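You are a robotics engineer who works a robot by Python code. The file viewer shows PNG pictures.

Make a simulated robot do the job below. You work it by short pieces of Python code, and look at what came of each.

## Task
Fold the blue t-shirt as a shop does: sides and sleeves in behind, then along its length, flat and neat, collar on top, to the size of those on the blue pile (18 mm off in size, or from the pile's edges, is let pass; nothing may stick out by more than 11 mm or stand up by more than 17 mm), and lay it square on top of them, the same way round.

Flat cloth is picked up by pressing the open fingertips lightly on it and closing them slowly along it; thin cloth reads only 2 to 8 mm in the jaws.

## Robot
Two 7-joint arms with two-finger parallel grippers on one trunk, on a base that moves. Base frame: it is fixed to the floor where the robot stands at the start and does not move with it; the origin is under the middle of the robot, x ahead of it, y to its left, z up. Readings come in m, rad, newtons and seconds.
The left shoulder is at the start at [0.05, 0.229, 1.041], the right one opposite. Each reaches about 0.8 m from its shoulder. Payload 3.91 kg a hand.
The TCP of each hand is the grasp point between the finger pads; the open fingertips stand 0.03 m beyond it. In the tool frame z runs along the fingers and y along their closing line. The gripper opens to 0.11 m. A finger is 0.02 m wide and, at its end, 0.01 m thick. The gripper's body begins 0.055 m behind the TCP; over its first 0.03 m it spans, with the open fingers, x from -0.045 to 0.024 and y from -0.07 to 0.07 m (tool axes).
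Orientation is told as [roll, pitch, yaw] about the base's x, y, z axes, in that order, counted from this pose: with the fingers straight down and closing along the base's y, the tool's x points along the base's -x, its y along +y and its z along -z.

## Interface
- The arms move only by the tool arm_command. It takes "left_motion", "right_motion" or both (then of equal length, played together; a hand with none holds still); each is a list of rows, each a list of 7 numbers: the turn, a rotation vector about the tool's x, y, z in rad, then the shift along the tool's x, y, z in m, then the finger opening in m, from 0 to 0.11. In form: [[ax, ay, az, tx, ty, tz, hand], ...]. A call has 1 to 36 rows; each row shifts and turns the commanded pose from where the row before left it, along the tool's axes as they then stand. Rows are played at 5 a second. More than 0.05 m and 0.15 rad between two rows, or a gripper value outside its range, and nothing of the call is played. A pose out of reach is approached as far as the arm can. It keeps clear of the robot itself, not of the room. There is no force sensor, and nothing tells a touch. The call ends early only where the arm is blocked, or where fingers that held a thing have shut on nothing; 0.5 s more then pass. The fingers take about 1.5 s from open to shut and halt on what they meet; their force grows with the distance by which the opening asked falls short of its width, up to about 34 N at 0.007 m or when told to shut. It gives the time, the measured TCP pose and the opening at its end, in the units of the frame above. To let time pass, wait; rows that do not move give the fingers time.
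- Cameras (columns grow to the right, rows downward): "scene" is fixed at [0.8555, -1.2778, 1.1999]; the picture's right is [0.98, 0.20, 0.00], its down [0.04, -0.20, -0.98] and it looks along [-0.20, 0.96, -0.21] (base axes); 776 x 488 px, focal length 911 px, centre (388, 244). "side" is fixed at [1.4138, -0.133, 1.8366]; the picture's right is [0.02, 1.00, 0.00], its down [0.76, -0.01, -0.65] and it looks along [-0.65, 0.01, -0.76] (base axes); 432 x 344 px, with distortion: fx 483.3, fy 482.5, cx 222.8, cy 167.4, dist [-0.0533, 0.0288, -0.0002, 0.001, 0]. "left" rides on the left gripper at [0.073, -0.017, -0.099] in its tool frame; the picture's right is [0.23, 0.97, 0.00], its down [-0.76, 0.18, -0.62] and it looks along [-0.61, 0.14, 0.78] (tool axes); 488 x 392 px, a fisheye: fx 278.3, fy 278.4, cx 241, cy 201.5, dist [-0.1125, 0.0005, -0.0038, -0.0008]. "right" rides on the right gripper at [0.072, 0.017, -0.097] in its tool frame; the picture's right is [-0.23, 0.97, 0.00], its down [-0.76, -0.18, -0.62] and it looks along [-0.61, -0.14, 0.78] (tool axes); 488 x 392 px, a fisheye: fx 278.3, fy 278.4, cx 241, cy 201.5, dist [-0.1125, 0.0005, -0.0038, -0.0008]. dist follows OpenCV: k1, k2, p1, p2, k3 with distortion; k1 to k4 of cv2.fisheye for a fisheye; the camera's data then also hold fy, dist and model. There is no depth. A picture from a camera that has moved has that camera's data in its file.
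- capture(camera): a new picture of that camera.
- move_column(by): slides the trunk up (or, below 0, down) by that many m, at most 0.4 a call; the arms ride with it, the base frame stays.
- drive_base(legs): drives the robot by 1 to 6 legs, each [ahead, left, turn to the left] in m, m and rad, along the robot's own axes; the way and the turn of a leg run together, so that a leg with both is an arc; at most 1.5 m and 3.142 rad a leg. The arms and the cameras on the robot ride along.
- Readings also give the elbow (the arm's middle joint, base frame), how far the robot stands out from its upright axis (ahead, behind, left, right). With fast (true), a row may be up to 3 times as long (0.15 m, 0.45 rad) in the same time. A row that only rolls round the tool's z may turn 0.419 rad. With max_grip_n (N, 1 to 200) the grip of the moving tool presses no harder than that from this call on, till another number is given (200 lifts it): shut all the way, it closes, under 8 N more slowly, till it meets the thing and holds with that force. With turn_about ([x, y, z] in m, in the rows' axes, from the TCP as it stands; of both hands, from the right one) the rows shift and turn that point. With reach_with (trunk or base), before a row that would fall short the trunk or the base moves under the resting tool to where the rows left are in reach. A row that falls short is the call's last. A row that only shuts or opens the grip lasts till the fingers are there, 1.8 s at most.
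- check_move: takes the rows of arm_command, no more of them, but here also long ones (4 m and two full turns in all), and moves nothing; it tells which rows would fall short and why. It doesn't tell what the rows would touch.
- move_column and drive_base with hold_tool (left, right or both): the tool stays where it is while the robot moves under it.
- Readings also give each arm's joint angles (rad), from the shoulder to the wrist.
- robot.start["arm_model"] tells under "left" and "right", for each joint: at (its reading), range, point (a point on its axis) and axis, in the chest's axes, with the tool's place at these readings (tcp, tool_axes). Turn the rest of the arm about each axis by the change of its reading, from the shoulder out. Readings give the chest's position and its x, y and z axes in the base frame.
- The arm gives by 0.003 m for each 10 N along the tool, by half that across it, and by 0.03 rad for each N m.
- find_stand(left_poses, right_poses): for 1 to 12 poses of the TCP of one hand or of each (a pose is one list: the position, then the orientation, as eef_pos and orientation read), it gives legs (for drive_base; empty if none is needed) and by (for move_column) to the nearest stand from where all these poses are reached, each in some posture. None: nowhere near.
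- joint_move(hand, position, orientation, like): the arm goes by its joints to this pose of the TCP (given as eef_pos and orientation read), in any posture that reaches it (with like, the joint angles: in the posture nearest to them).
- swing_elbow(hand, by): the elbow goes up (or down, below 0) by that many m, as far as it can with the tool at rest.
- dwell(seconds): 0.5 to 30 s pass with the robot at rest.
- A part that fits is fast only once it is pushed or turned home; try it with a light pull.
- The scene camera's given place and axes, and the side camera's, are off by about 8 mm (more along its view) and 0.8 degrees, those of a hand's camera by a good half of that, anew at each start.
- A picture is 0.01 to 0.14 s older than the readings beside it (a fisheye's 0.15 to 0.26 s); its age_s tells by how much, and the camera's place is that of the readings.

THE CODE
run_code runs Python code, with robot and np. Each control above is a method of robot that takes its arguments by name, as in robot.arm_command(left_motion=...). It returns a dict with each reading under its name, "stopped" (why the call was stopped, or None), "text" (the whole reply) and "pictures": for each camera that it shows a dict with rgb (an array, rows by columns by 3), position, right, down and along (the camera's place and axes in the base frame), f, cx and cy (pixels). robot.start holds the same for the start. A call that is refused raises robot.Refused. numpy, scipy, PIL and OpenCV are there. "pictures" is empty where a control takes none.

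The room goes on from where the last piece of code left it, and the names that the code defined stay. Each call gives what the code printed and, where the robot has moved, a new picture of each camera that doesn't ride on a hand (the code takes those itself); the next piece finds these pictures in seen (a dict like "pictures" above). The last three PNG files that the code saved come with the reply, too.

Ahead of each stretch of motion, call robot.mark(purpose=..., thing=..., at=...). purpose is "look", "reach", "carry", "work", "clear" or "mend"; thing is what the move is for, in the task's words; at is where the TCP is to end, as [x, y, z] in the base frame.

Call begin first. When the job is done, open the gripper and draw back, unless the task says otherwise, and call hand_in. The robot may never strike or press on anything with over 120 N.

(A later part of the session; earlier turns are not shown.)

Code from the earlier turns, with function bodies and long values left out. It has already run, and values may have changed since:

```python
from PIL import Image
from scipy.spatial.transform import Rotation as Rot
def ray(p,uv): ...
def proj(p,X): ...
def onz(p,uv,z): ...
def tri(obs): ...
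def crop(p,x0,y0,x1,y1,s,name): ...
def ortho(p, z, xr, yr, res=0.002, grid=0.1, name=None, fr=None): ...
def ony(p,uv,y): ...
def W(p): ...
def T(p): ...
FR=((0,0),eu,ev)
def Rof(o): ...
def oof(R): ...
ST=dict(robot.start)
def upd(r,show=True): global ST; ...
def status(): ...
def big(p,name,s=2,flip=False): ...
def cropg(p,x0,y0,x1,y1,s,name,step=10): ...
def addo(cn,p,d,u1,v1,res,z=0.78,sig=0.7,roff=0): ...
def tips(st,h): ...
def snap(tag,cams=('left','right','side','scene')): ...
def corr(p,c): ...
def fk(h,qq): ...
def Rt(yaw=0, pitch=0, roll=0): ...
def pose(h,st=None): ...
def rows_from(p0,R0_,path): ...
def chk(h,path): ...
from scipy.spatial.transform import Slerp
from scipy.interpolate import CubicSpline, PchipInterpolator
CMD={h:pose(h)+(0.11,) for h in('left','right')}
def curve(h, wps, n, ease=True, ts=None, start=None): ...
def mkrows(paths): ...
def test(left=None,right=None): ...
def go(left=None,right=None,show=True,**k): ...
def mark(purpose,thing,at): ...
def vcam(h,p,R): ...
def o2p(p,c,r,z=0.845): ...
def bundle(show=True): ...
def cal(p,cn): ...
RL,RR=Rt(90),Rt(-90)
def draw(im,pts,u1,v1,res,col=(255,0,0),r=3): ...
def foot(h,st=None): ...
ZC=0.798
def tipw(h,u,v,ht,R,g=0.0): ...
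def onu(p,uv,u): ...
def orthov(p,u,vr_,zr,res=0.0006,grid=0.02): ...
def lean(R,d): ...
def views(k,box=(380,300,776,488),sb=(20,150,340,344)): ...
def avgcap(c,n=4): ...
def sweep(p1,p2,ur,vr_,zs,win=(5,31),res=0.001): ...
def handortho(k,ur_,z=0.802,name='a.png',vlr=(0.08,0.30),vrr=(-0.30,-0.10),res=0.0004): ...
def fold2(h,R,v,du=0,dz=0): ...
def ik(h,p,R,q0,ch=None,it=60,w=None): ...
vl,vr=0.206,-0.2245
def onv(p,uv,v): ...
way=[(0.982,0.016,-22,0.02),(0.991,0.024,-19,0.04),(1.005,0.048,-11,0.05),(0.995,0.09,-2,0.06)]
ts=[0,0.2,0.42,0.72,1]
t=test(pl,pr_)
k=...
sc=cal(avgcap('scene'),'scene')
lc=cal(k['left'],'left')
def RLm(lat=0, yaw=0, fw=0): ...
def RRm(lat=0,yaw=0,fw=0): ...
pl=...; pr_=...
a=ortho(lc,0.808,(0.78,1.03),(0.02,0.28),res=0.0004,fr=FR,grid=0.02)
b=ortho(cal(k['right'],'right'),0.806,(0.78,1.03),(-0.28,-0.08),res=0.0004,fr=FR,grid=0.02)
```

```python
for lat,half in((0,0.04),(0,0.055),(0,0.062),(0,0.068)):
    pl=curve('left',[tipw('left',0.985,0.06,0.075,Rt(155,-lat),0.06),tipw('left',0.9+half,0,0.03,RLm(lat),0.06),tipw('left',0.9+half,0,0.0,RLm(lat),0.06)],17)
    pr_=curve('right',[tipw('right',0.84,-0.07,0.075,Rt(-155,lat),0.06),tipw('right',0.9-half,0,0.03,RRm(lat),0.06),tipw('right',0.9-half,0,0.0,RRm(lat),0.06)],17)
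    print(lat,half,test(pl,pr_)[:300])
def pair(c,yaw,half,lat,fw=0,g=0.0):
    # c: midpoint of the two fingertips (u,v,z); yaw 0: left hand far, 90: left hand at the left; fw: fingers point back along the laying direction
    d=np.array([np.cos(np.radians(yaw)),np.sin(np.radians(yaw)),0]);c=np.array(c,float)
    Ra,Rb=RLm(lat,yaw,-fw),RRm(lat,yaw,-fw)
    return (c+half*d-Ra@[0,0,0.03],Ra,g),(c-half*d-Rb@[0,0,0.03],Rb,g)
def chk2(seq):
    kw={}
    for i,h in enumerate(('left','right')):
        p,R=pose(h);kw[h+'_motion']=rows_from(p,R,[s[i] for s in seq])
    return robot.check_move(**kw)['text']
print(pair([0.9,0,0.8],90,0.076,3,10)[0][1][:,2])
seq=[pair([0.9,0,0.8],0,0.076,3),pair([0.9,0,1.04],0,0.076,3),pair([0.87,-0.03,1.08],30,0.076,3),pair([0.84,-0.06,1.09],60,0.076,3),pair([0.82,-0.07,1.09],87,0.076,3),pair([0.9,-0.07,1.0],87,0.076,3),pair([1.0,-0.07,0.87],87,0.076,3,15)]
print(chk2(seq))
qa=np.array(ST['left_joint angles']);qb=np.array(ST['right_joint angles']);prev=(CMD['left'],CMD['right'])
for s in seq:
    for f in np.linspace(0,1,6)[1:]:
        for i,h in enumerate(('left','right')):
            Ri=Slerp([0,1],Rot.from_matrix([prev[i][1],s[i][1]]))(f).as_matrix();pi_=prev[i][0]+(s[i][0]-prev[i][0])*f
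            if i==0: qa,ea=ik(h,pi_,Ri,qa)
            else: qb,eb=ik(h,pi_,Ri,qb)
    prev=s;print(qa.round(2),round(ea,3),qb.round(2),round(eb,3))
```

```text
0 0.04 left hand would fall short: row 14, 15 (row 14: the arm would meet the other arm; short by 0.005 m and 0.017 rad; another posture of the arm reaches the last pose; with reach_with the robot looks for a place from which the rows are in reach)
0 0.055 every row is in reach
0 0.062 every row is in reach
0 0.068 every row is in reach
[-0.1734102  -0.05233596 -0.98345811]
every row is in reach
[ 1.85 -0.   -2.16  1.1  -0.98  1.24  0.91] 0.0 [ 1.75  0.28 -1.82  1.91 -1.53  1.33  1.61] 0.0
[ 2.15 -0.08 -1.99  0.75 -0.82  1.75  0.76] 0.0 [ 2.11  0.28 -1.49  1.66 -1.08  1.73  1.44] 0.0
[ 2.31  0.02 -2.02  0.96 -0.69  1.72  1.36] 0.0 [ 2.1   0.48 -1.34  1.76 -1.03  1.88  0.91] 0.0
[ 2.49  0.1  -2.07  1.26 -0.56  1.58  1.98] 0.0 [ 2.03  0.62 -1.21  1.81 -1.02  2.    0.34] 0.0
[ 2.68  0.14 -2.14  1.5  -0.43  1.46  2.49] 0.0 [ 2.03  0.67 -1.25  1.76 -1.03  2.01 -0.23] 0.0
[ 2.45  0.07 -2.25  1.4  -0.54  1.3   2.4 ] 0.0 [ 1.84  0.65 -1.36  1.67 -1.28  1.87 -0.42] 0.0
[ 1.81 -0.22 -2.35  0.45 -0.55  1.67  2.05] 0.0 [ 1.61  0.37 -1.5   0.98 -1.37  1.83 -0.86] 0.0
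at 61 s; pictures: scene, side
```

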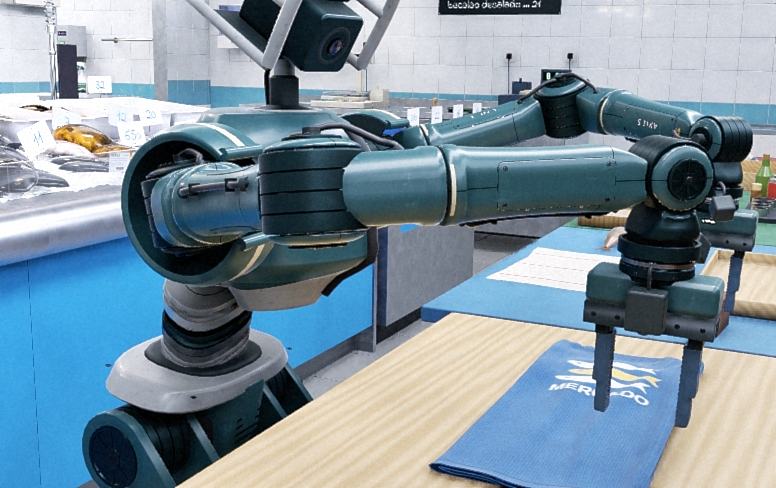

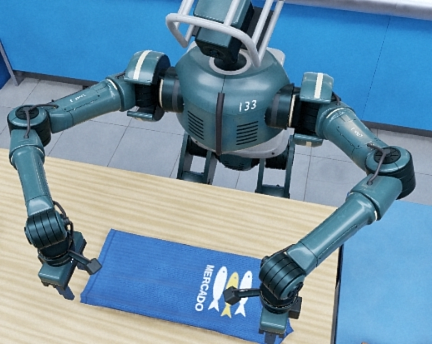

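```python
from scipy.spatial import cKDTree
def boxpts(lo,hi,n=6):
    g=np.stack(np.meshgrid(*[np.linspace(a,b,n) for a,b in zip(lo,hi)]),-1).reshape(-1,3);return g
def handpts(h):
    s=-1 if h=='left' else 1
    return np.vstack([boxpts((-0.025,-0.07,-0.115),(0.028,0.07,-0.055),10),boxpts((-0.045,-0.02,-0.1),(-0.02,0.02,-0.055)),boxpts((0.06,s*0.017-0.02,-0.13),(0.102,s*0.017+0.02,-0.085)),boxpts((-0.045,-0.045,-0.23),(0.045,0.045,-0.115),8),boxpts((-0.01,-0.045,-0.055),(0.01,0.045,0.03))])
HP={h:handpts(h) for h in('left','right')}
def clearance(pl,pr_):
    return [round(float(cKDTree(a[0]+HP['left']@a[1].T).query(b[0]+HP['right']@b[1].T)[0].min()),3) for a,b in zip(pl,pr_)]
HALF,LAT=0.076,3
VF=-0.003
a,b=pair([0.901,VF,ZC+0.032],0,HALF,LAT,g=0.06)
pl=curve('left',[tipw('left',0.99,0.07,0.08,Rt(158,-LAT),0.06),a],15)
pr_=curve('right',[tipw('right',0.835,-0.08,0.08,Rt(-158,LAT),0.06),b],15)
cl=clearance(pl,pr_);print(cl)
t=test(pl,pr_);print(t)
if t.startswith('every') and min(cl)>0.012:
    mark('reach','the blue t-shirt, middle of its length',[0.825,VF,0.83])
    go(pl,pr_)
    k=snap('pre3');views(k,box=(440,230,776,488))
    handortho(k,(0.76,1.08),z=0.806,name='c.png',vlr=(-0.12,0.12),vrr=(-0.12,0.12))
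```

```text
[0.222, 0.213, 0.203, 0.194, 0.188, 0.169, 0.143, 0.119, 0.099, 0.079, 0.053, 0.032, 0.02, 0.018, 0.018]
every row is in reach
t 64.8 stopped None base [0.4524 0.0054] -0.0006 chest [0.4504 0.0045 1.0408]
  left [ 0.9791 -0.0029  0.8604] [   0.    -3.  -179.9] grip 0.0598 q [1.902, -0.005, -2.143, 1.091, -0.942, 1.292, 0.895] elb [0.797 0.214 1.131]
  right [ 0.8236 -0.0032  0.8594] [  0.    3.  179.9] grip 0.0605 q [1.834, 0.291, -1.81, 1.915, -1.436, 1.337, 1.581] elb [ 0.793 -0.296  1.115]
  err left [0.6 0.1 0.4] mm [ 0.   -0.02  0.1 ]
  err right [ 0.1 -0.2 -0.6] mm [-0.   -0.04 -0.13]
["left joints allow a turn about the tool's z of: [4.014, -2.269]", "right joints allow a turn about the tool's z of: [1.396, -4.538]"]
at 65 s; pictures: scene, side, a.png, b.png, c.png
```

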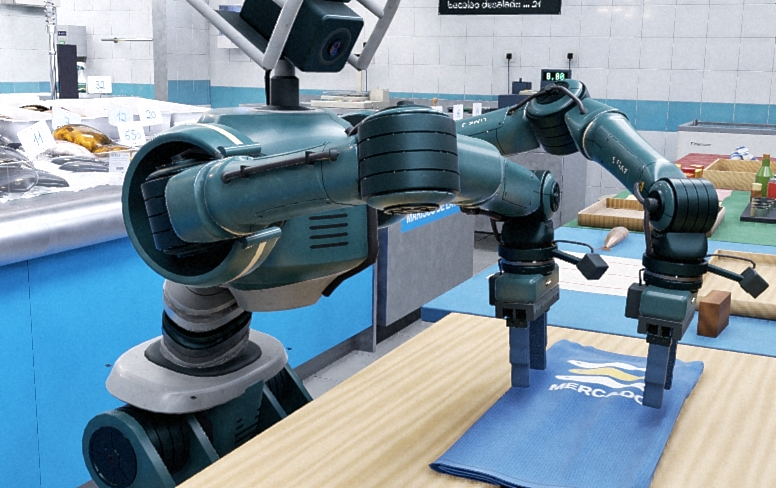

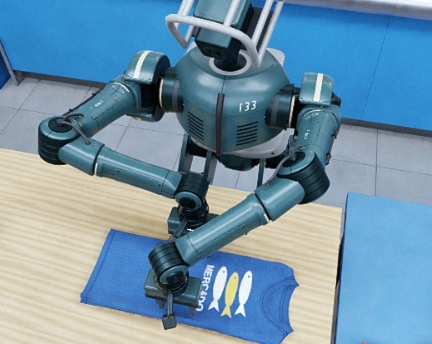

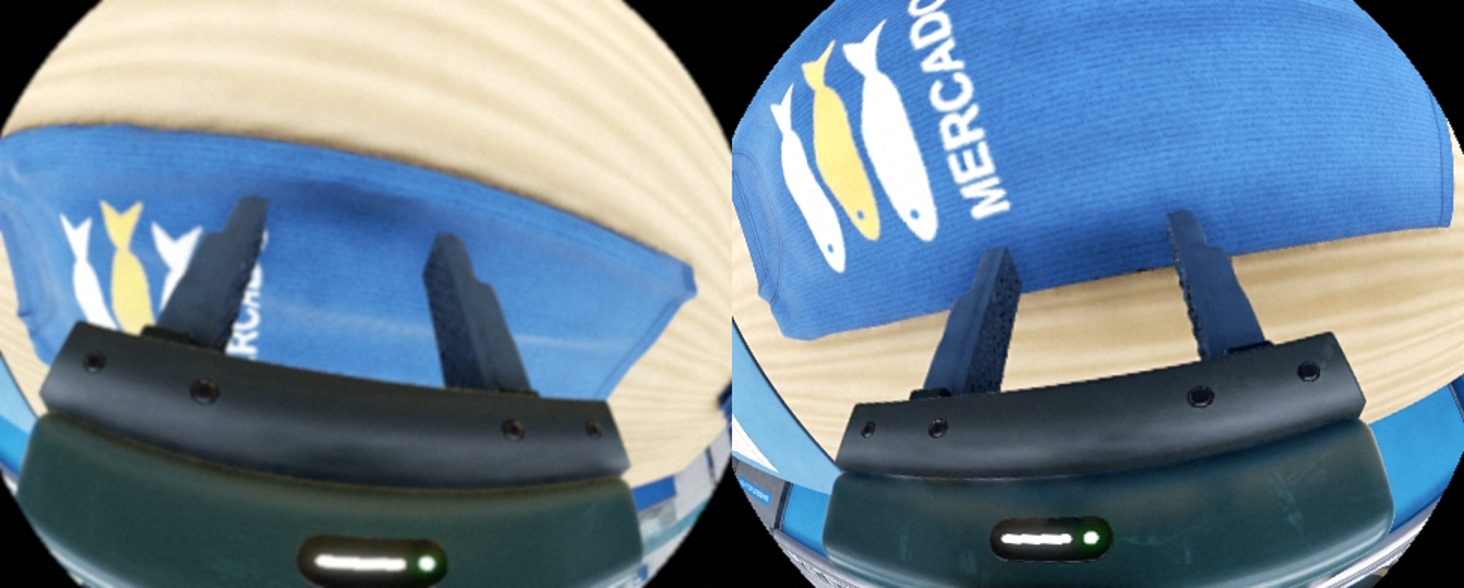

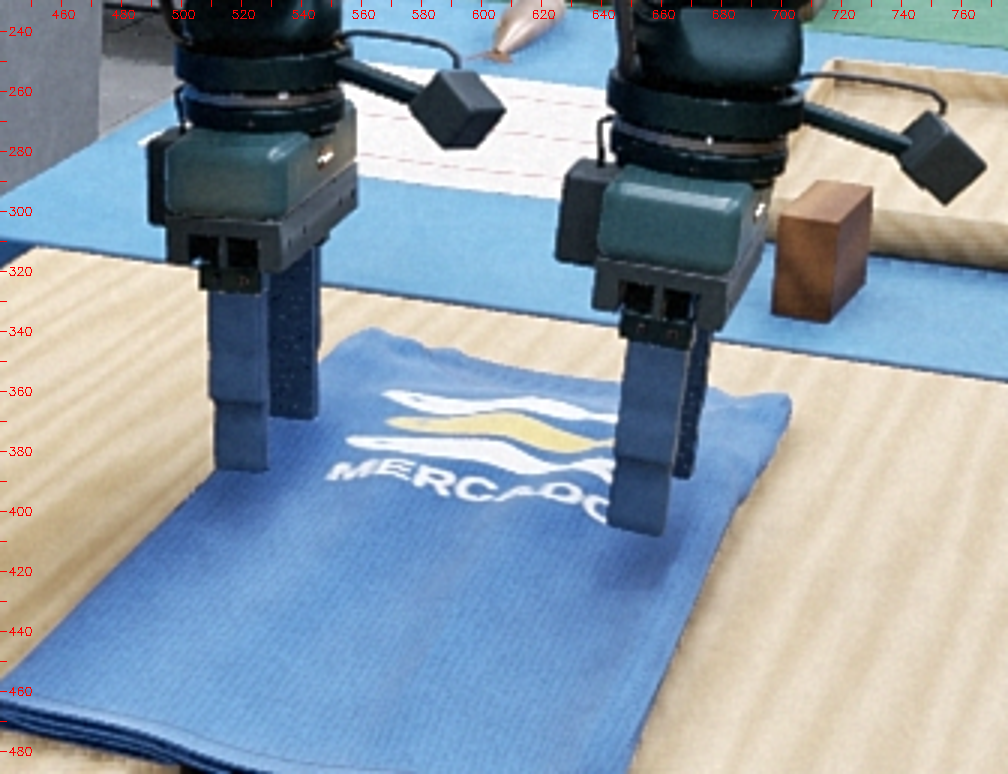

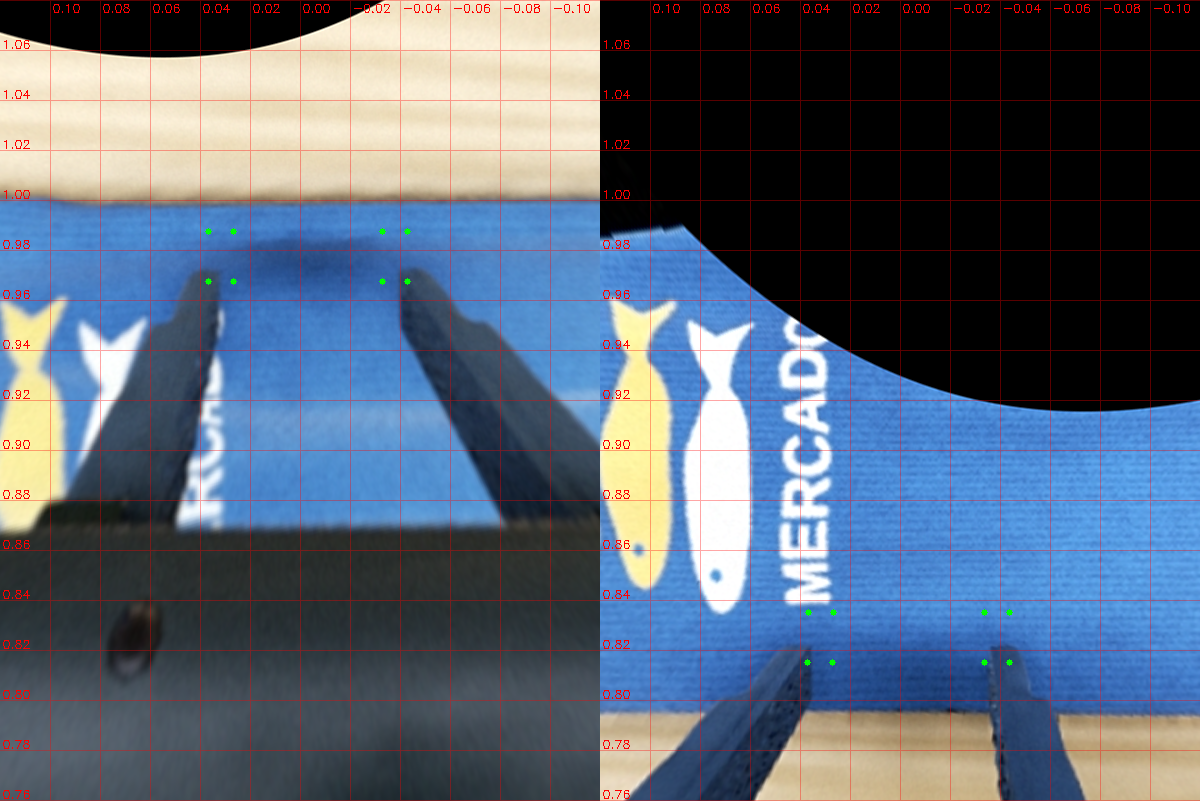

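```python
Ra,Rb=RLm(LAT),RRm(LAT)
tl=np.array([0.9765,0.002,0.7965]);tr=np.array([0.8225,-0.001,0.798])
A=tl-Ra@[0,0,0.03];B=tr-Rb@[0,0,0.03]
go(curve('left',[(A,Ra,0.06)],6),curve('right',[(B,Rb,0.06)],6))
dl=pose('left')[0][2]-A[2];dr=pose('right')[0][2]-B[2]
print(dl,dr)
if min(dl,dr)>0.0015:
    A[2]+=dl-0.0035;B[2]+=dr-0.0035
    gs=list(np.linspace(0.055,0,12))+[0]
    go([(A.copy(),Ra,g) for g in gs],[(B.copy(),Rb,g) for g in gs])
k=snap('pinch3');views(k,box=(420,300,776,488))
```

```text
t 66.4 stopped None base [0.4524 0.0054] -0.0006 chest [0.4495 0.0043 1.0413]
  left [0.9782 0.0014 0.8303] [ 1.0e-01 -2.8e+00 -1.8e+02] grip 0.0596 q [1.854, 0.002, -2.166, 1.107, -0.976, 1.236, 0.901] elb [0.802 0.217 1.117]
  right [ 0.8213 -0.0015  0.832 ] [-1.0e-01  3.2e+00  1.8e+02] grip 0.0605 q [1.785, 0.276, -1.852, 1.916, -1.503, 1.297, 1.606] elb [ 0.798 -0.292  1.1  ]
  err left [ 0.1 -0.6  3.8] mm [-0.11 -0.19  0.05]
  err right [ 0.4 -0.5  4. ] mm [ 0.11 -0.21 -0.01]
["left joints allow a turn about the tool's z of: [4.014, -2.269]", "right joints allow a turn about the tool's z of: [1.396, -4.538]"]
0.0038411139573628628 0.00404111395736273
t 70.6 stopped stopped in row 9 (right hand): the held thing left the tool; the commanded pose is now the measured one base [0.4524 0.0054] -0.0006 chest [0.45   0.0045 1.0409]
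  left [0.9792 0.0026 0.8313] [ 1.0e-01 -2.8e+00 -1.8e+02] grip 0.0138 q [1.855, 0.003, -2.164, 1.105, -0.976, 1.241, 0.897] elb [0.801 0.218 1.117]
  right [ 8.220e-01 -2.000e-04  8.335e-01] [ -0.3   3.1 180. ] grip 0.0138 q [1.787, 0.276, -1.845, 1.913, -1.497, 1.299, 1.602] elb [ 0.798 -0.292  1.1  ]
  err left [1.2 0.6 4.5] mm [-0.11 -0.19  0.05]
  err right [1.1 0.8 5. ] mm [ 0.29 -0.09  0.  ]
["left joints allow a turn about the tool's z of: [4.014, -2.269]", "right joints allow a turn about the tool's z of: [1.396, -4.538]", 'stopped in row 9 (right hand): the held thing left the tool; the commanded pose is now the measured one']
at 71 s; pictures: scene, side, a.png, b.png, c.png
```

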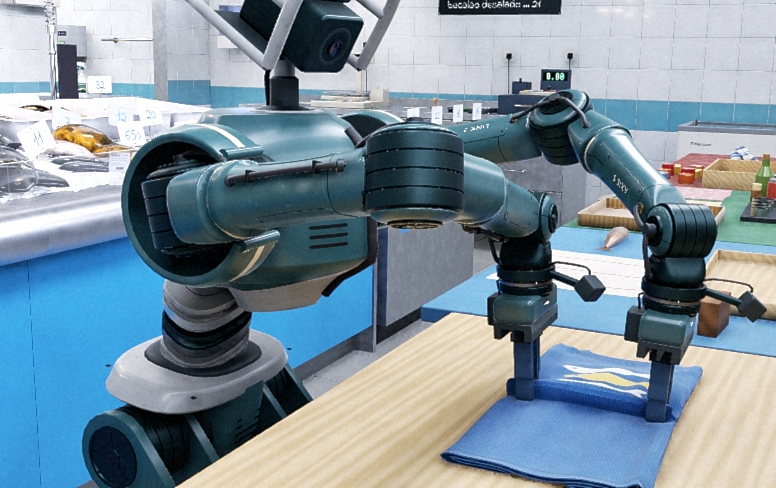

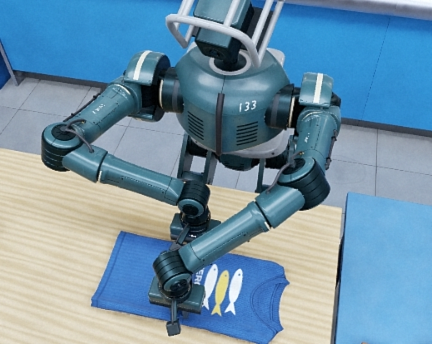

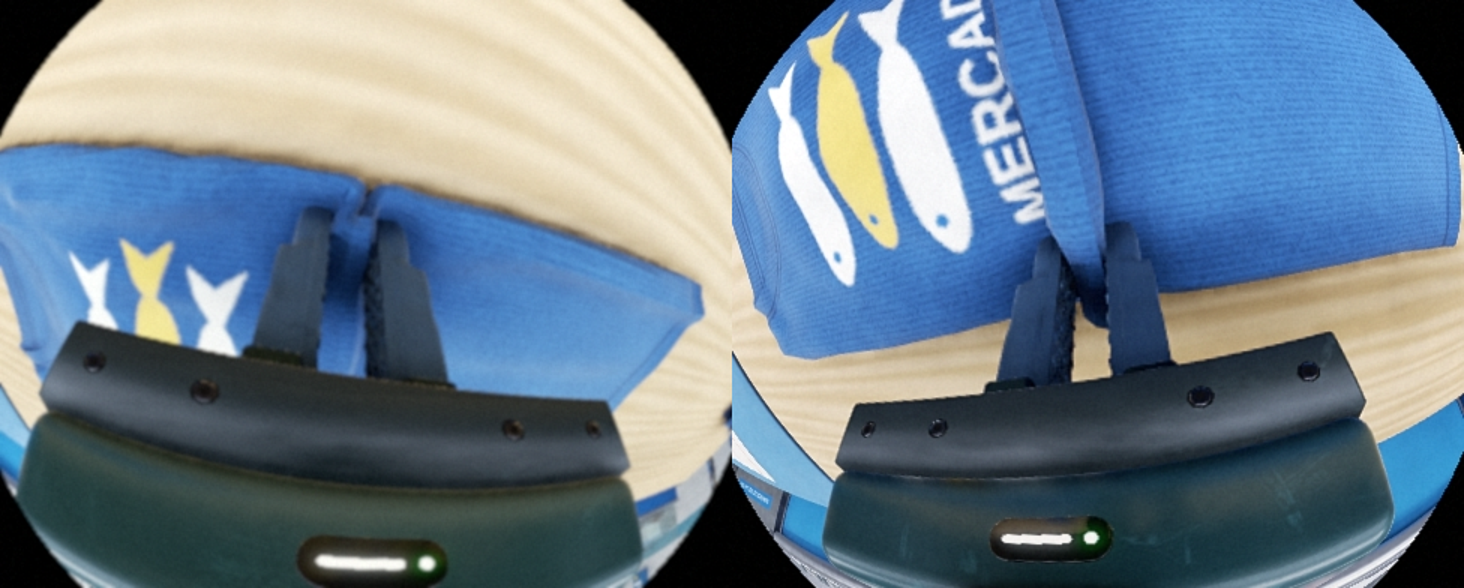

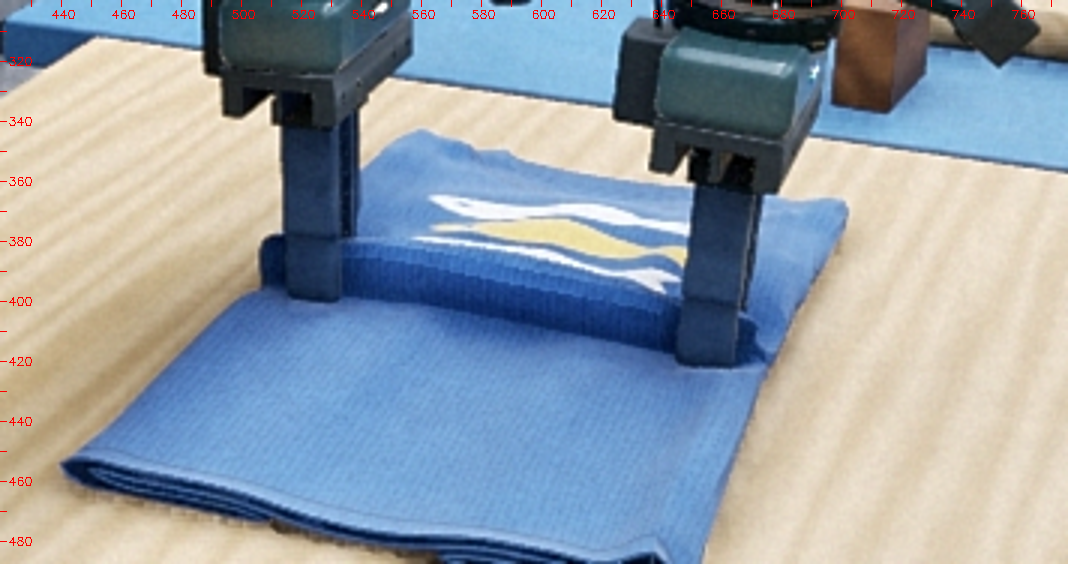

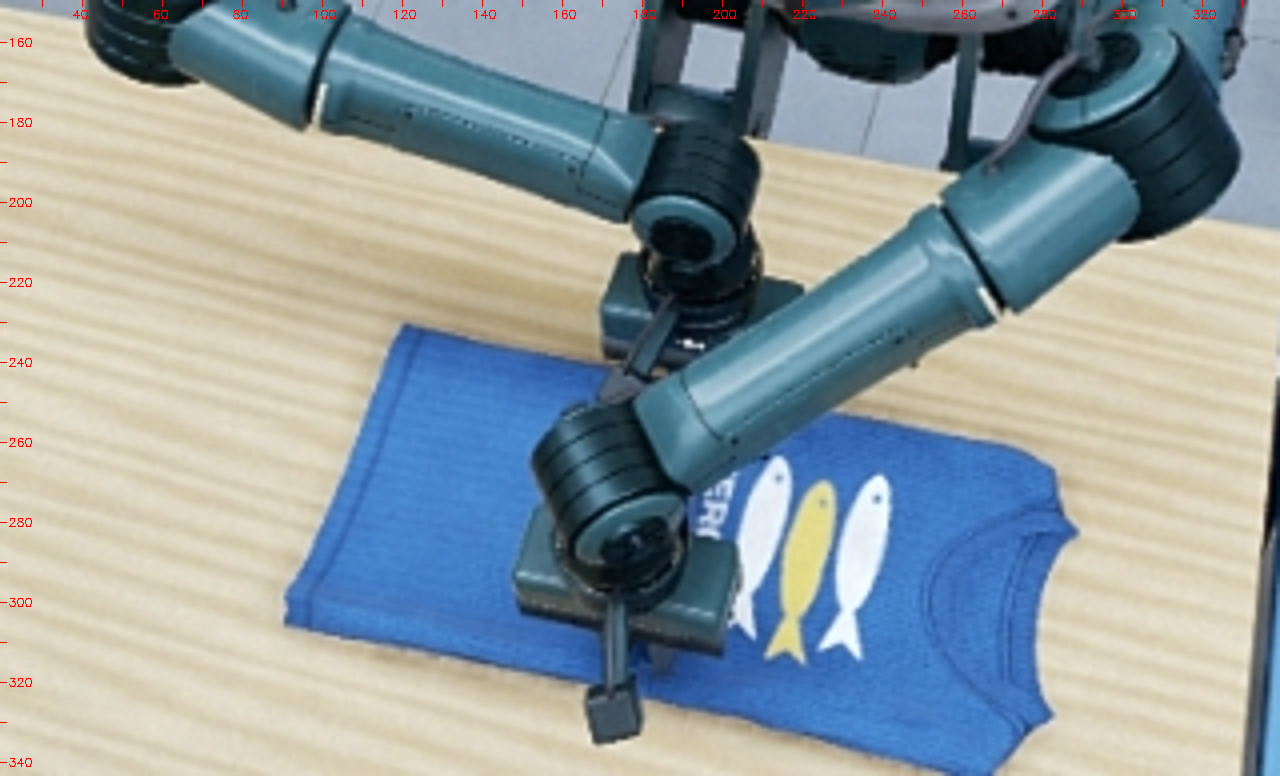

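```python
for h in('left','right'):
    p,R=pose(h);CMD[h]=(p,R,0.0138)
A=pose('left')[0]-[0.0005,0.0005,0.002];B=pose('right')[0]-[0.0005,0.0005,0.002]
go([(A,Ra,0.0)]*2,[(B,Rb,0.0)]*2)
k=snap('pinch3b');views(k,box=(420,300,776,488))
```

```text
t 71.4 stopped None base [0.4524 0.0054] -0.0006 chest [0.4499 0.0045 1.0411]
  left [0.9785 0.0016 0.8313] [   0.2   -2.7 -180. ] grip 0.0074 q [1.855, 0.003, -2.164, 1.11, -0.977, 1.234, 0.902] elb [0.801 0.218 1.117]
  right [ 0.8225 -0.0012  0.8331] [ -0.2   2.9 180. ] grip 0.0071 q [1.784, 0.279, -1.847, 1.911, -1.494, 1.3, 1.599] elb [ 0.797 -0.292  1.1  ]
  err left [-0.3 -0.5  2. ] mm [-0.17 -0.31  0.05]
  err right [ 1.  -0.5  1.6] mm [ 0.17  0.08 -0.  ]
["left joints allow a turn about the tool's z of: [4.014, -2.269]", "right joints allow a turn about the tool's z of: [1.396, -4.538]"]
at 71 s; pictures: scene, side, a.png, b.png, c.png
```

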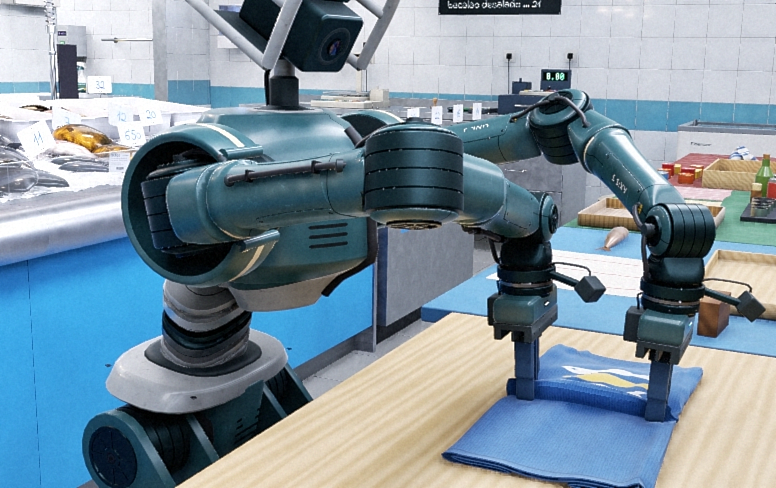

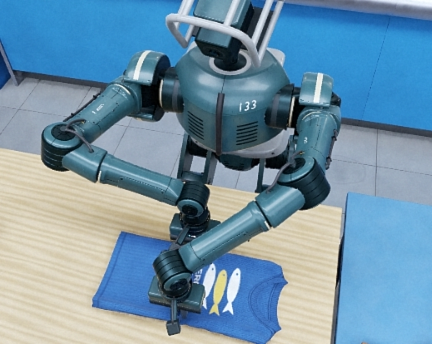

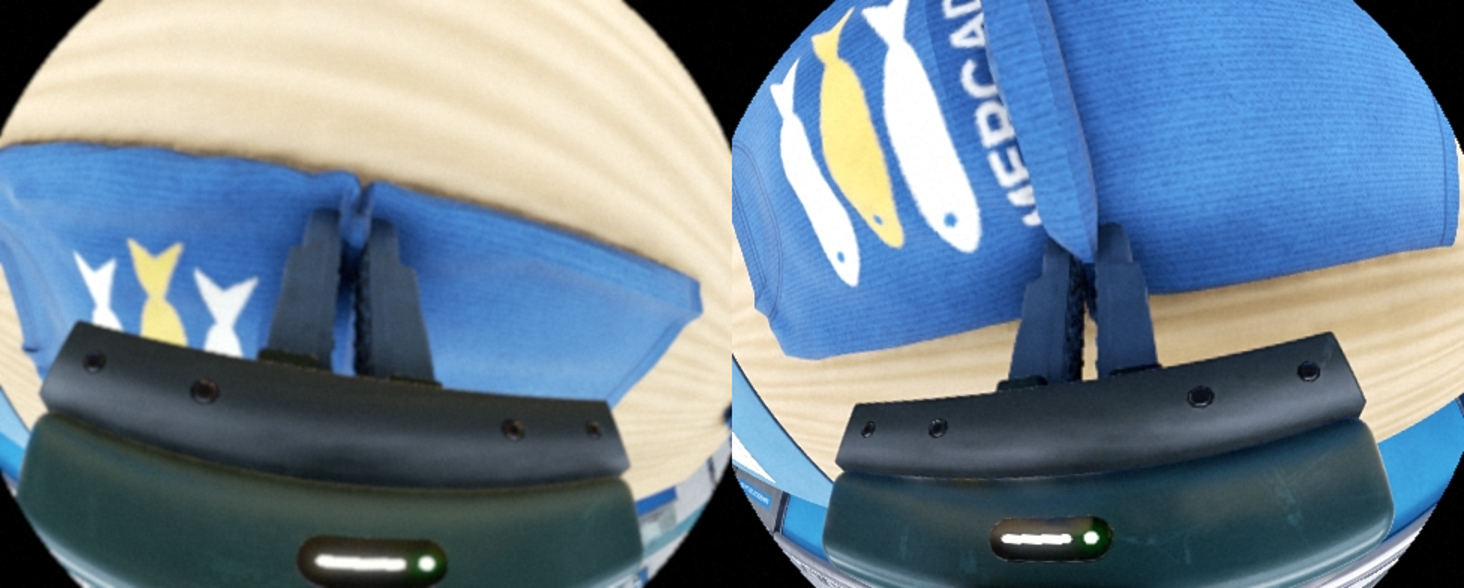

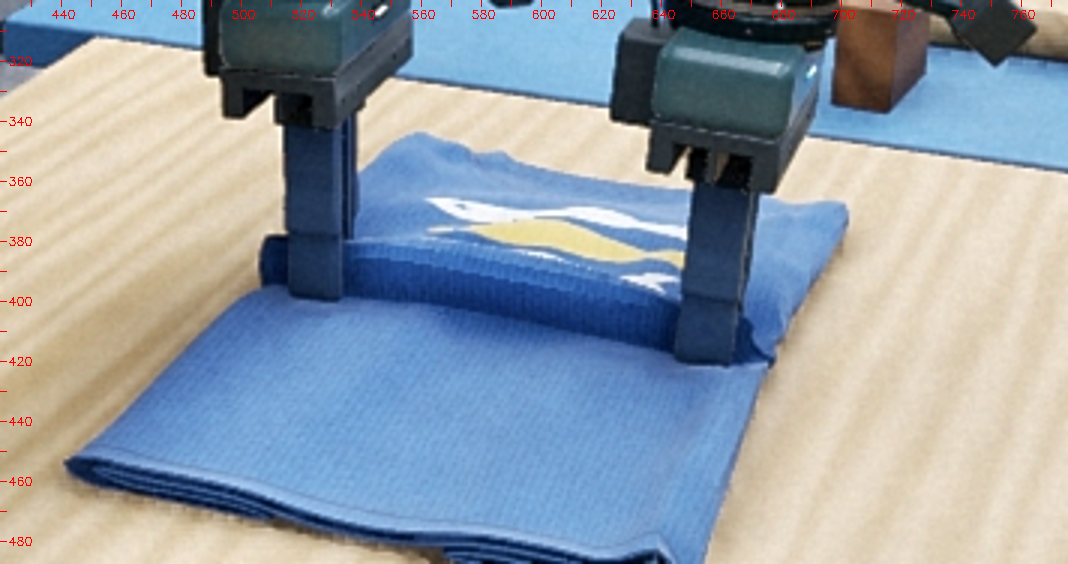

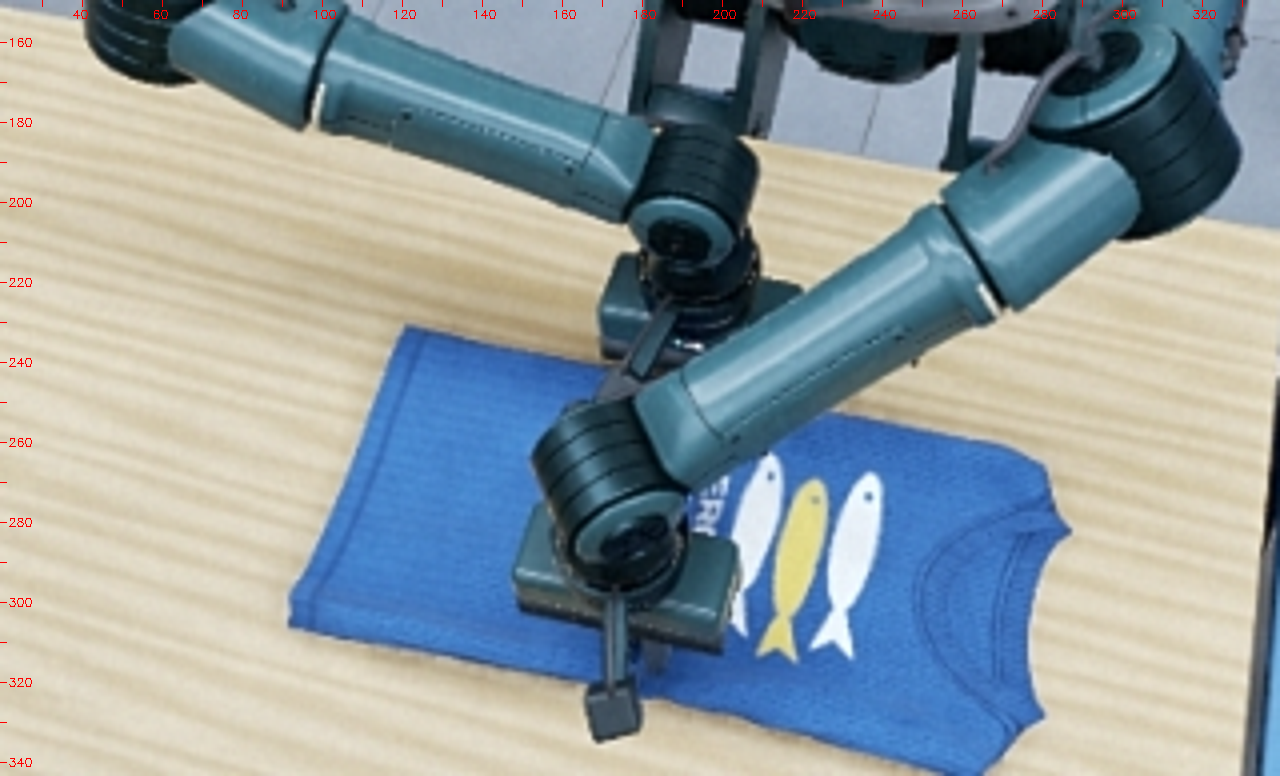

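```python
A2=A+[0,0,0.092];B2=B+[0,0,0.092]
pl=curve('left',[(A2,Ra,0)],8);pr_=curve('right',[(B2,Rb,0)],8)
t=test(pl,pr_);print(t)
if t.startswith('every'):
    mark('work','the blue t-shirt, fold along its length',[0.82,0,1.07])
    go(pl,pr_)
    k=snap('lift3a');views(k,box=(420,260,776,488))
```

```text
every row is in reach
t 73.4 stopped None base [0.4524 0.0054] -0.0006 chest [0.4502 0.0045 1.0407]
  left [0.9786 0.0016 0.9201] [ 1.0e-01 -2.8e+00 -1.8e+02] grip 0.0074 q [1.988, 0.021, -2.082, 1.082, -0.916, 1.401, 0.881] elb [0.788 0.221 1.158]
  right [ 0.8224 -0.001   0.9224] [  0.    2.6 180. ] grip 0.0069 q [1.92, 0.304, -1.698, 1.883, -1.306, 1.45, 1.543] elb [ 0.784 -0.299  1.141]
  err left [-0.2 -0.5 -1.2] mm [-0.11 -0.19  0.05]
  err right [ 0.9 -0.3 -1.1] mm [ 0.    0.42 -0.01]
["left joints allow a turn about the tool's z of: [4.014, -2.269]", "right joints allow a turn about the tool's z of: [2.269, -4.538]"]
at 73 s; pictures: scene, side, a.png, b.png, c.png
```

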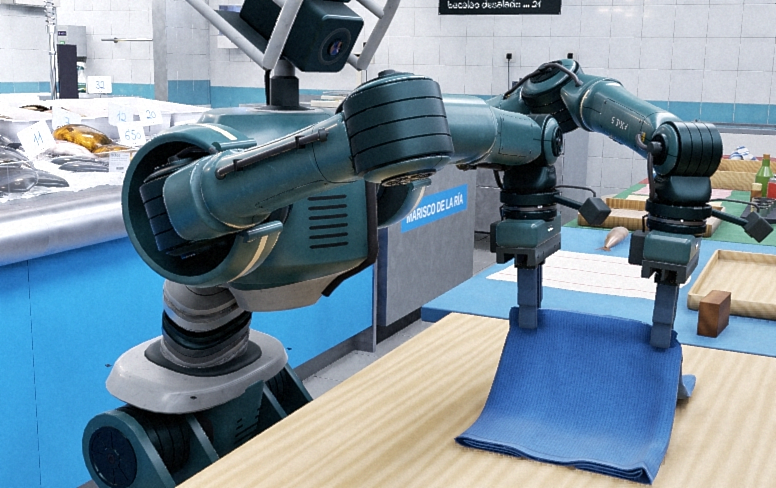

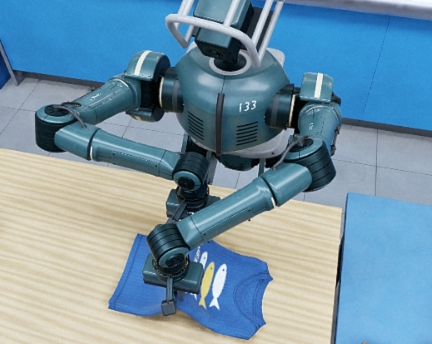

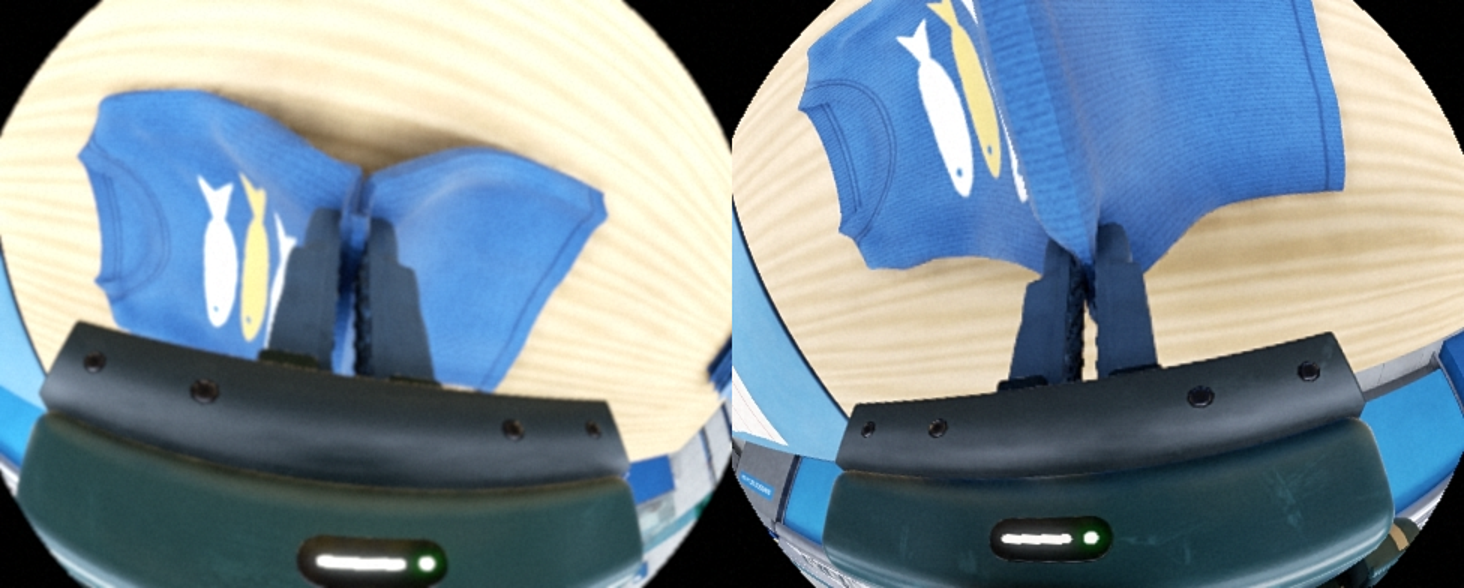

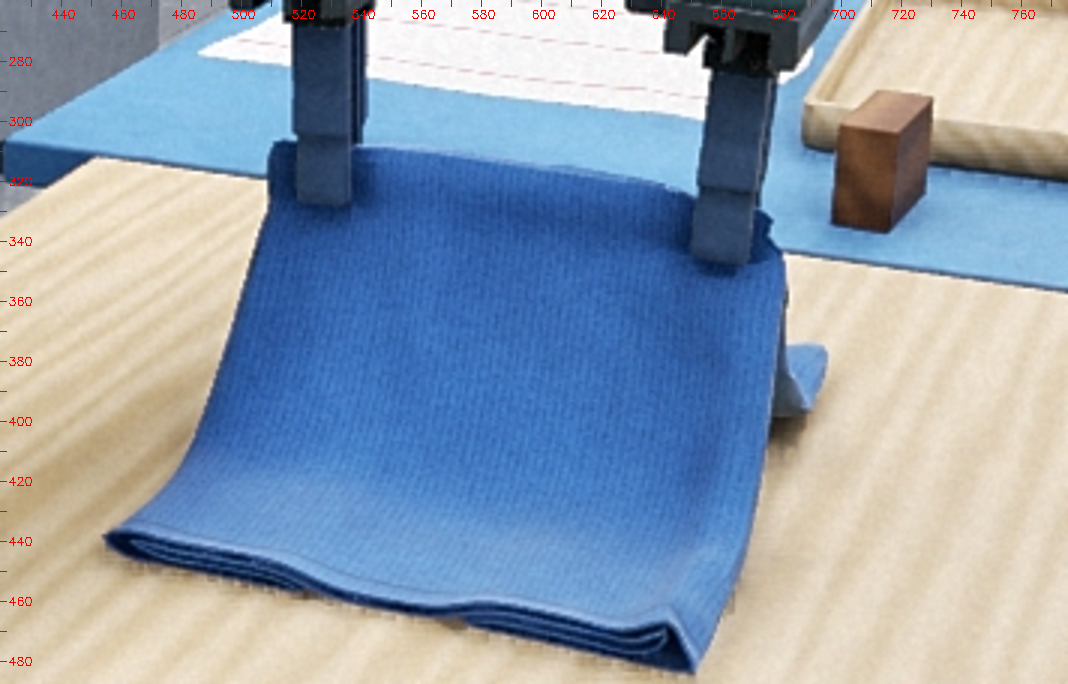

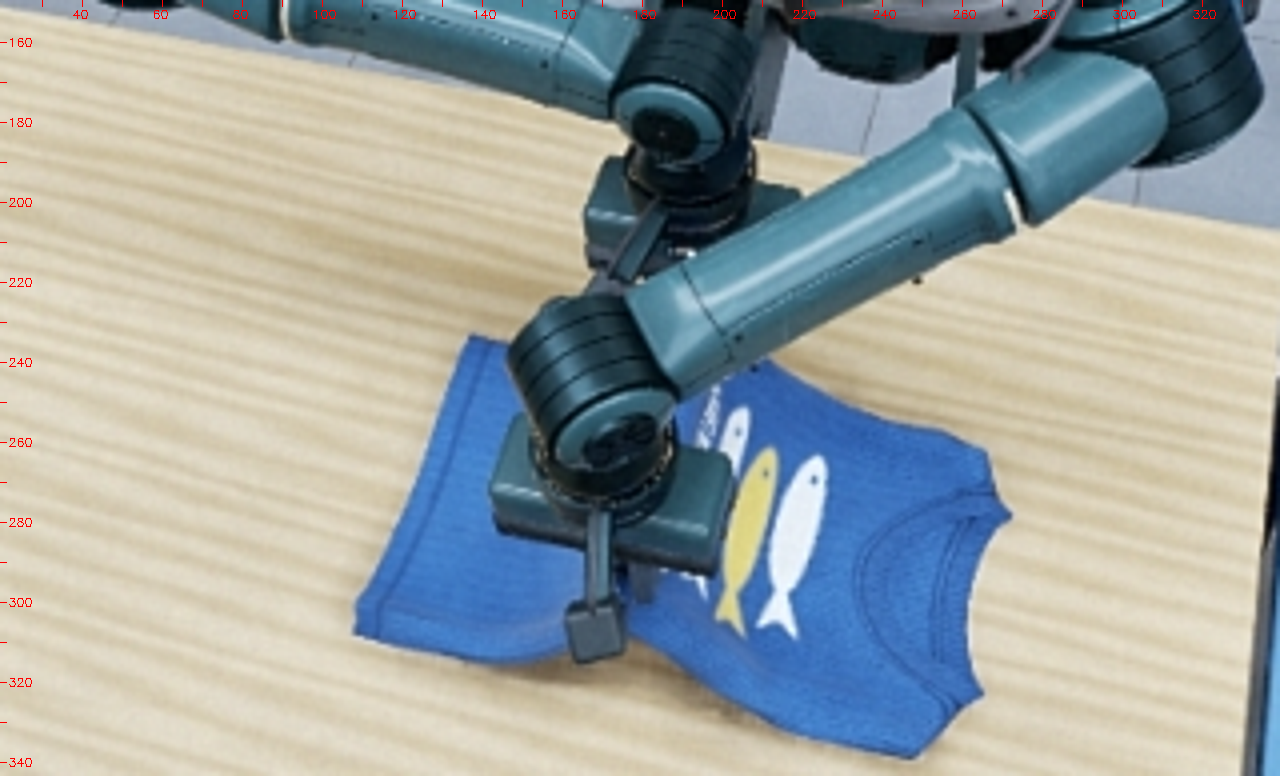

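```python
print('tips',[ (pose(h)[0]+pose(h)[1]@[0,0,0.03]).round(4) for h in('left','right')])
print('cage',onv(sc,[(390,10),(378,245),(340,285)],0.0).round(3))
print('right thigh',onv(sc,[(125,405),(160,460),(175,485)],-0.145).round(3),'left thigh',onv(sc,[(288,365),(310,398)],0.15).round(3))
cropg(sc,60,250,400,488,3,'a.png')
HALF=0.078
PY=-3.5;pd=np.array([np.cos(np.radians(PY)),np.sin(np.radians(PY)),0])
PEND=np.array([1.058,-0.665,0.868])
lay=[(-0.25,0.235,0),(-0.235,0.205,0),(-0.11,0.11,8),(0,0,15),(0.025,0.04,5)]
def layseq(fwmax=15): return [pair(PEND+pd*s+[0,0,z],90+PY,HALF,LAT,f*fwmax/15) for s,z,f in lay]
def virt(seq,B,dz):
    B0=T(list(ST['robot x, y, heading'][:2])+[0]);Rz=Rot.from_euler('z',-B[2],degrees=True).as_matrix()
    return [tuple((Rz@(x[0]-[B[0],B[1],0])+B0-[0,0,dz],Rz@x[1],x[2]) for x in s) for s in seq]
for B,dz in [((0.50,-0.585,-5),0.0),((0.50,-0.585,-5),0.04),((0.49,-0.58,-5),0.04),((0.48,-0.58,-5),0.04),((0.48,-0.56,-6),0.04)]:
    sq=virt(layseq(),B,dz)
    pre=[pair([0.9,0,1.05-dz],0,HALF,LAT),pair([0.87,-0.03,1.08-dz],30,HALF,LAT),pair([0.83,-0.05,1.09-dz],60,HALF,LAT)]
    sh=[T(ST['chest position'])+[0.05,s*0.229,0] for s in(1,-1)]
    print(B,dz,[[round(float(np.linalg.norm(s[i][0]-0.19*s[i][1][:,2]-sh[i])),3) for i in(0,1)] for s in sq],chk2(pre+sq)[:330])
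```

```text
tips [array([0.9771, 0.0016, 0.8901]), array([ 0.8238, -0.001 ,  0.8924])]
cage [[0.631 0.    1.262]
 [0.619 0.    0.969]
 [0.564 0.    0.909]]
right thigh [[ 0.317 -0.145  0.746]
 [ 0.373 -0.145  0.679]
 [ 0.396 -0.145  0.649]] left thigh [[0.389 0.15  0.724]
 [0.429 0.15  0.676]]
(0.5, -0.585, -5) 0.0 [[0.424, 0.402], [0.414, 0.392], [0.491, 0.477], [0.595, 0.586], [0.588, 0.579]] every row is in reach
(0.5, -0.585, -5) 0.04 [[0.398, 0.375], [0.391, 0.368], [0.48, 0.465], [0.594, 0.585], [0.584, 0.574]] every row is in reach
(0.49, -0.58, -5) 0.04 [[0.407, 0.382], [0.4, 0.375], [0.491, 0.474], [0.605, 0.594], [0.595, 0.584]] every row is in reach
(0.48, -0.58, -5) 0.04 [[0.413, 0.389], [0.407, 0.383], [0.5, 0.484], [0.614, 0.604], [0.604, 0.594]] left hand would fall short: row 7 (row 7: the arm is stretched; short by 0.004 m and 0.0 rad; another posture of the arm reaches the last pose; with reach_with the robot looks for a place from which the rows are in reach)
(0.48, -0.56, -6) 0.04 [[0.421, 0.389], [0.414, 0.383], [0.505, 0.486], [0.618, 0.607], [0.608, 0.596]] left hand would fall short: row 7 (row 7: the arm is stretched; short by 0.008 m and 0.0 rad; another posture of the arm reaches the last pose; with reach_with the robot looks for a place from which the rows are in reach)
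at 73 s; pictures: scene, side, a.png
```

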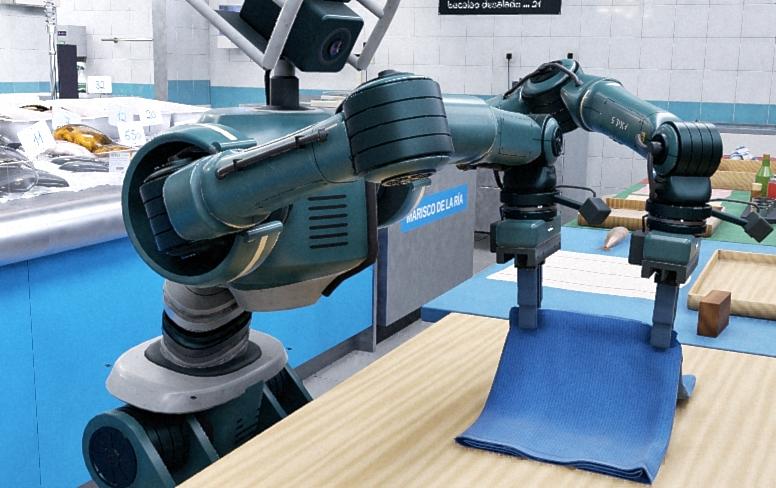

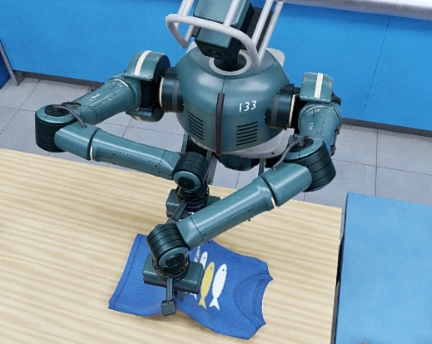

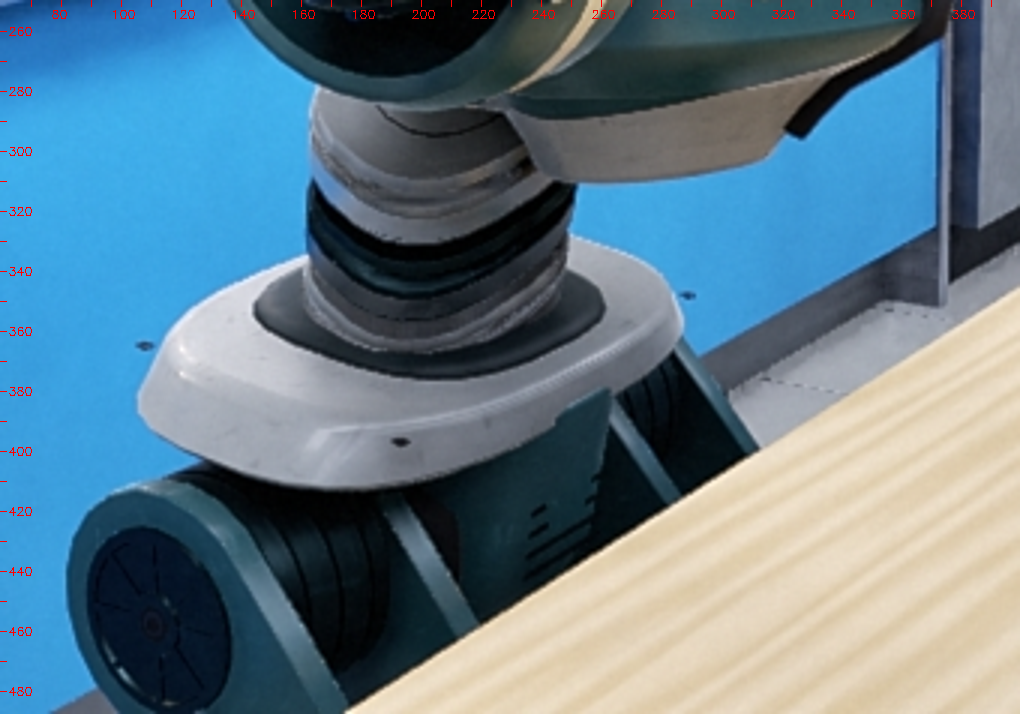

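```python
# keep the two grips exactly as they are to each other: move them as one body
tl0=CMD['left'][0]+CMD['left'][1]@[0,0,0.03];tr0=CMD['right'][0]+CMD['right'][1]@[0,0,0.03];c0=(tl0+tr0)/2
REL={h:(CMD[h][0]-c0,CMD[h][1]) for h in('left','right')}
print(c0,REL['left'][0],REL['right'][0])
def body(c,yaw,fw=0,g=0.0):
    M=Rot.from_euler('z',yaw,degrees=True).as_matrix()@Rot.from_euler('x',fw,degrees=True).as_matrix()
    return tuple((np.array(c)+M@REL[h][0],M@REL[h][1],g) for h in('left','right'))
def bodypath(keys,n,ts=None,ease=True):
    K=np.array(keys,float)   # u,v,z,yaw,fw,g
    if ts is None:
        d=np.sqrt(np.linalg.norm(np.diff(K[:,:3],axis=0),axis=1)**2+(np.radians(np.diff(K[:,3]))*0.2)**2)+1e-5;ts=np.r_[0,np.cumsum(d)]/d.sum()
    s=np.arange(1,n+1)/n
    if ease:
        tt=np.linspace(0,1,201);vv=np.minimum(1,np.minimum(tt,1-tt)/0.2+0.15);cs=np.r_[0,np.cumsum((vv[1:]+vv[:-1])/2)];s=np.interp(s,tt,cs/cs[-1])
    X=PchipInterpolator(ts,K)(np.clip(s,0,1));bs=[body(x[:3],x[3],x[4],max(0,x[5])) for x in X]
    return [b[0] for b in bs],[b[1] for b in bs]
print(body([0,0,0],90,-10)[0][1][:,2])
keys=[(*c0,0,0,0),(0.90,0.0,1.0,0,0,0),(0.895,-0.002,1.05,4,0,0),(0.85,-0.025,1.09,45,0,0),(0.785,-0.043,1.10,93.5,0,0)]
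pl,pr_=bodypath(keys,32)
t=test(pl,pr_);print(t)
if t.startswith('every'):
    mark('carry','the blue t-shirt',pr_[-1][0])
    go(pl,pr_)
    k=snap('hang');views(k,box=(300,100,640,440),sb=(100,100,340,344))
```

```text
[9.00118579e-01 7.07204616e-04 8.92441114e-01] [0.07861894 0.00142662 0.02885889] [-0.07861894 -0.00142662  0.03105889]
[ 0.1734102  -0.05233596 -0.98345811]
every row is in reach
t 80.2 stopped None base [0.4524 0.0054] -0.0006 chest [0.4503 0.0044 1.0411]
  left [0.7786 0.0341 1.1274] [  0.2  -2.9 -86.5] grip 0.0069 q [2.787, 0.265, -2.108, 1.693, -0.419, 1.447, 2.662] elb [0.616 0.298 1.322]
  right [ 0.7921 -0.1221  1.1289] [  0.1   3.  -86.4] grip 0.0069 q [2.283, 0.646, -1.511, 1.785, -0.864, 1.845, -0.356] elb [ 0.696 -0.396  1.212]
  err left [-0.2 -1.2 -1.5] mm [ 0.09 -0.22  0.02]
  err right [ 0.9 -0.7 -2.2] mm [-0.01 -0.12  0.11]
["left joints allow a turn about the tool's z of: [6.109, -0.524]", "right joints allow a turn about the tool's z of: [3.84, -2.793]"]
at 81 s; pictures: scene, side, a.png, b.png, c.png
```

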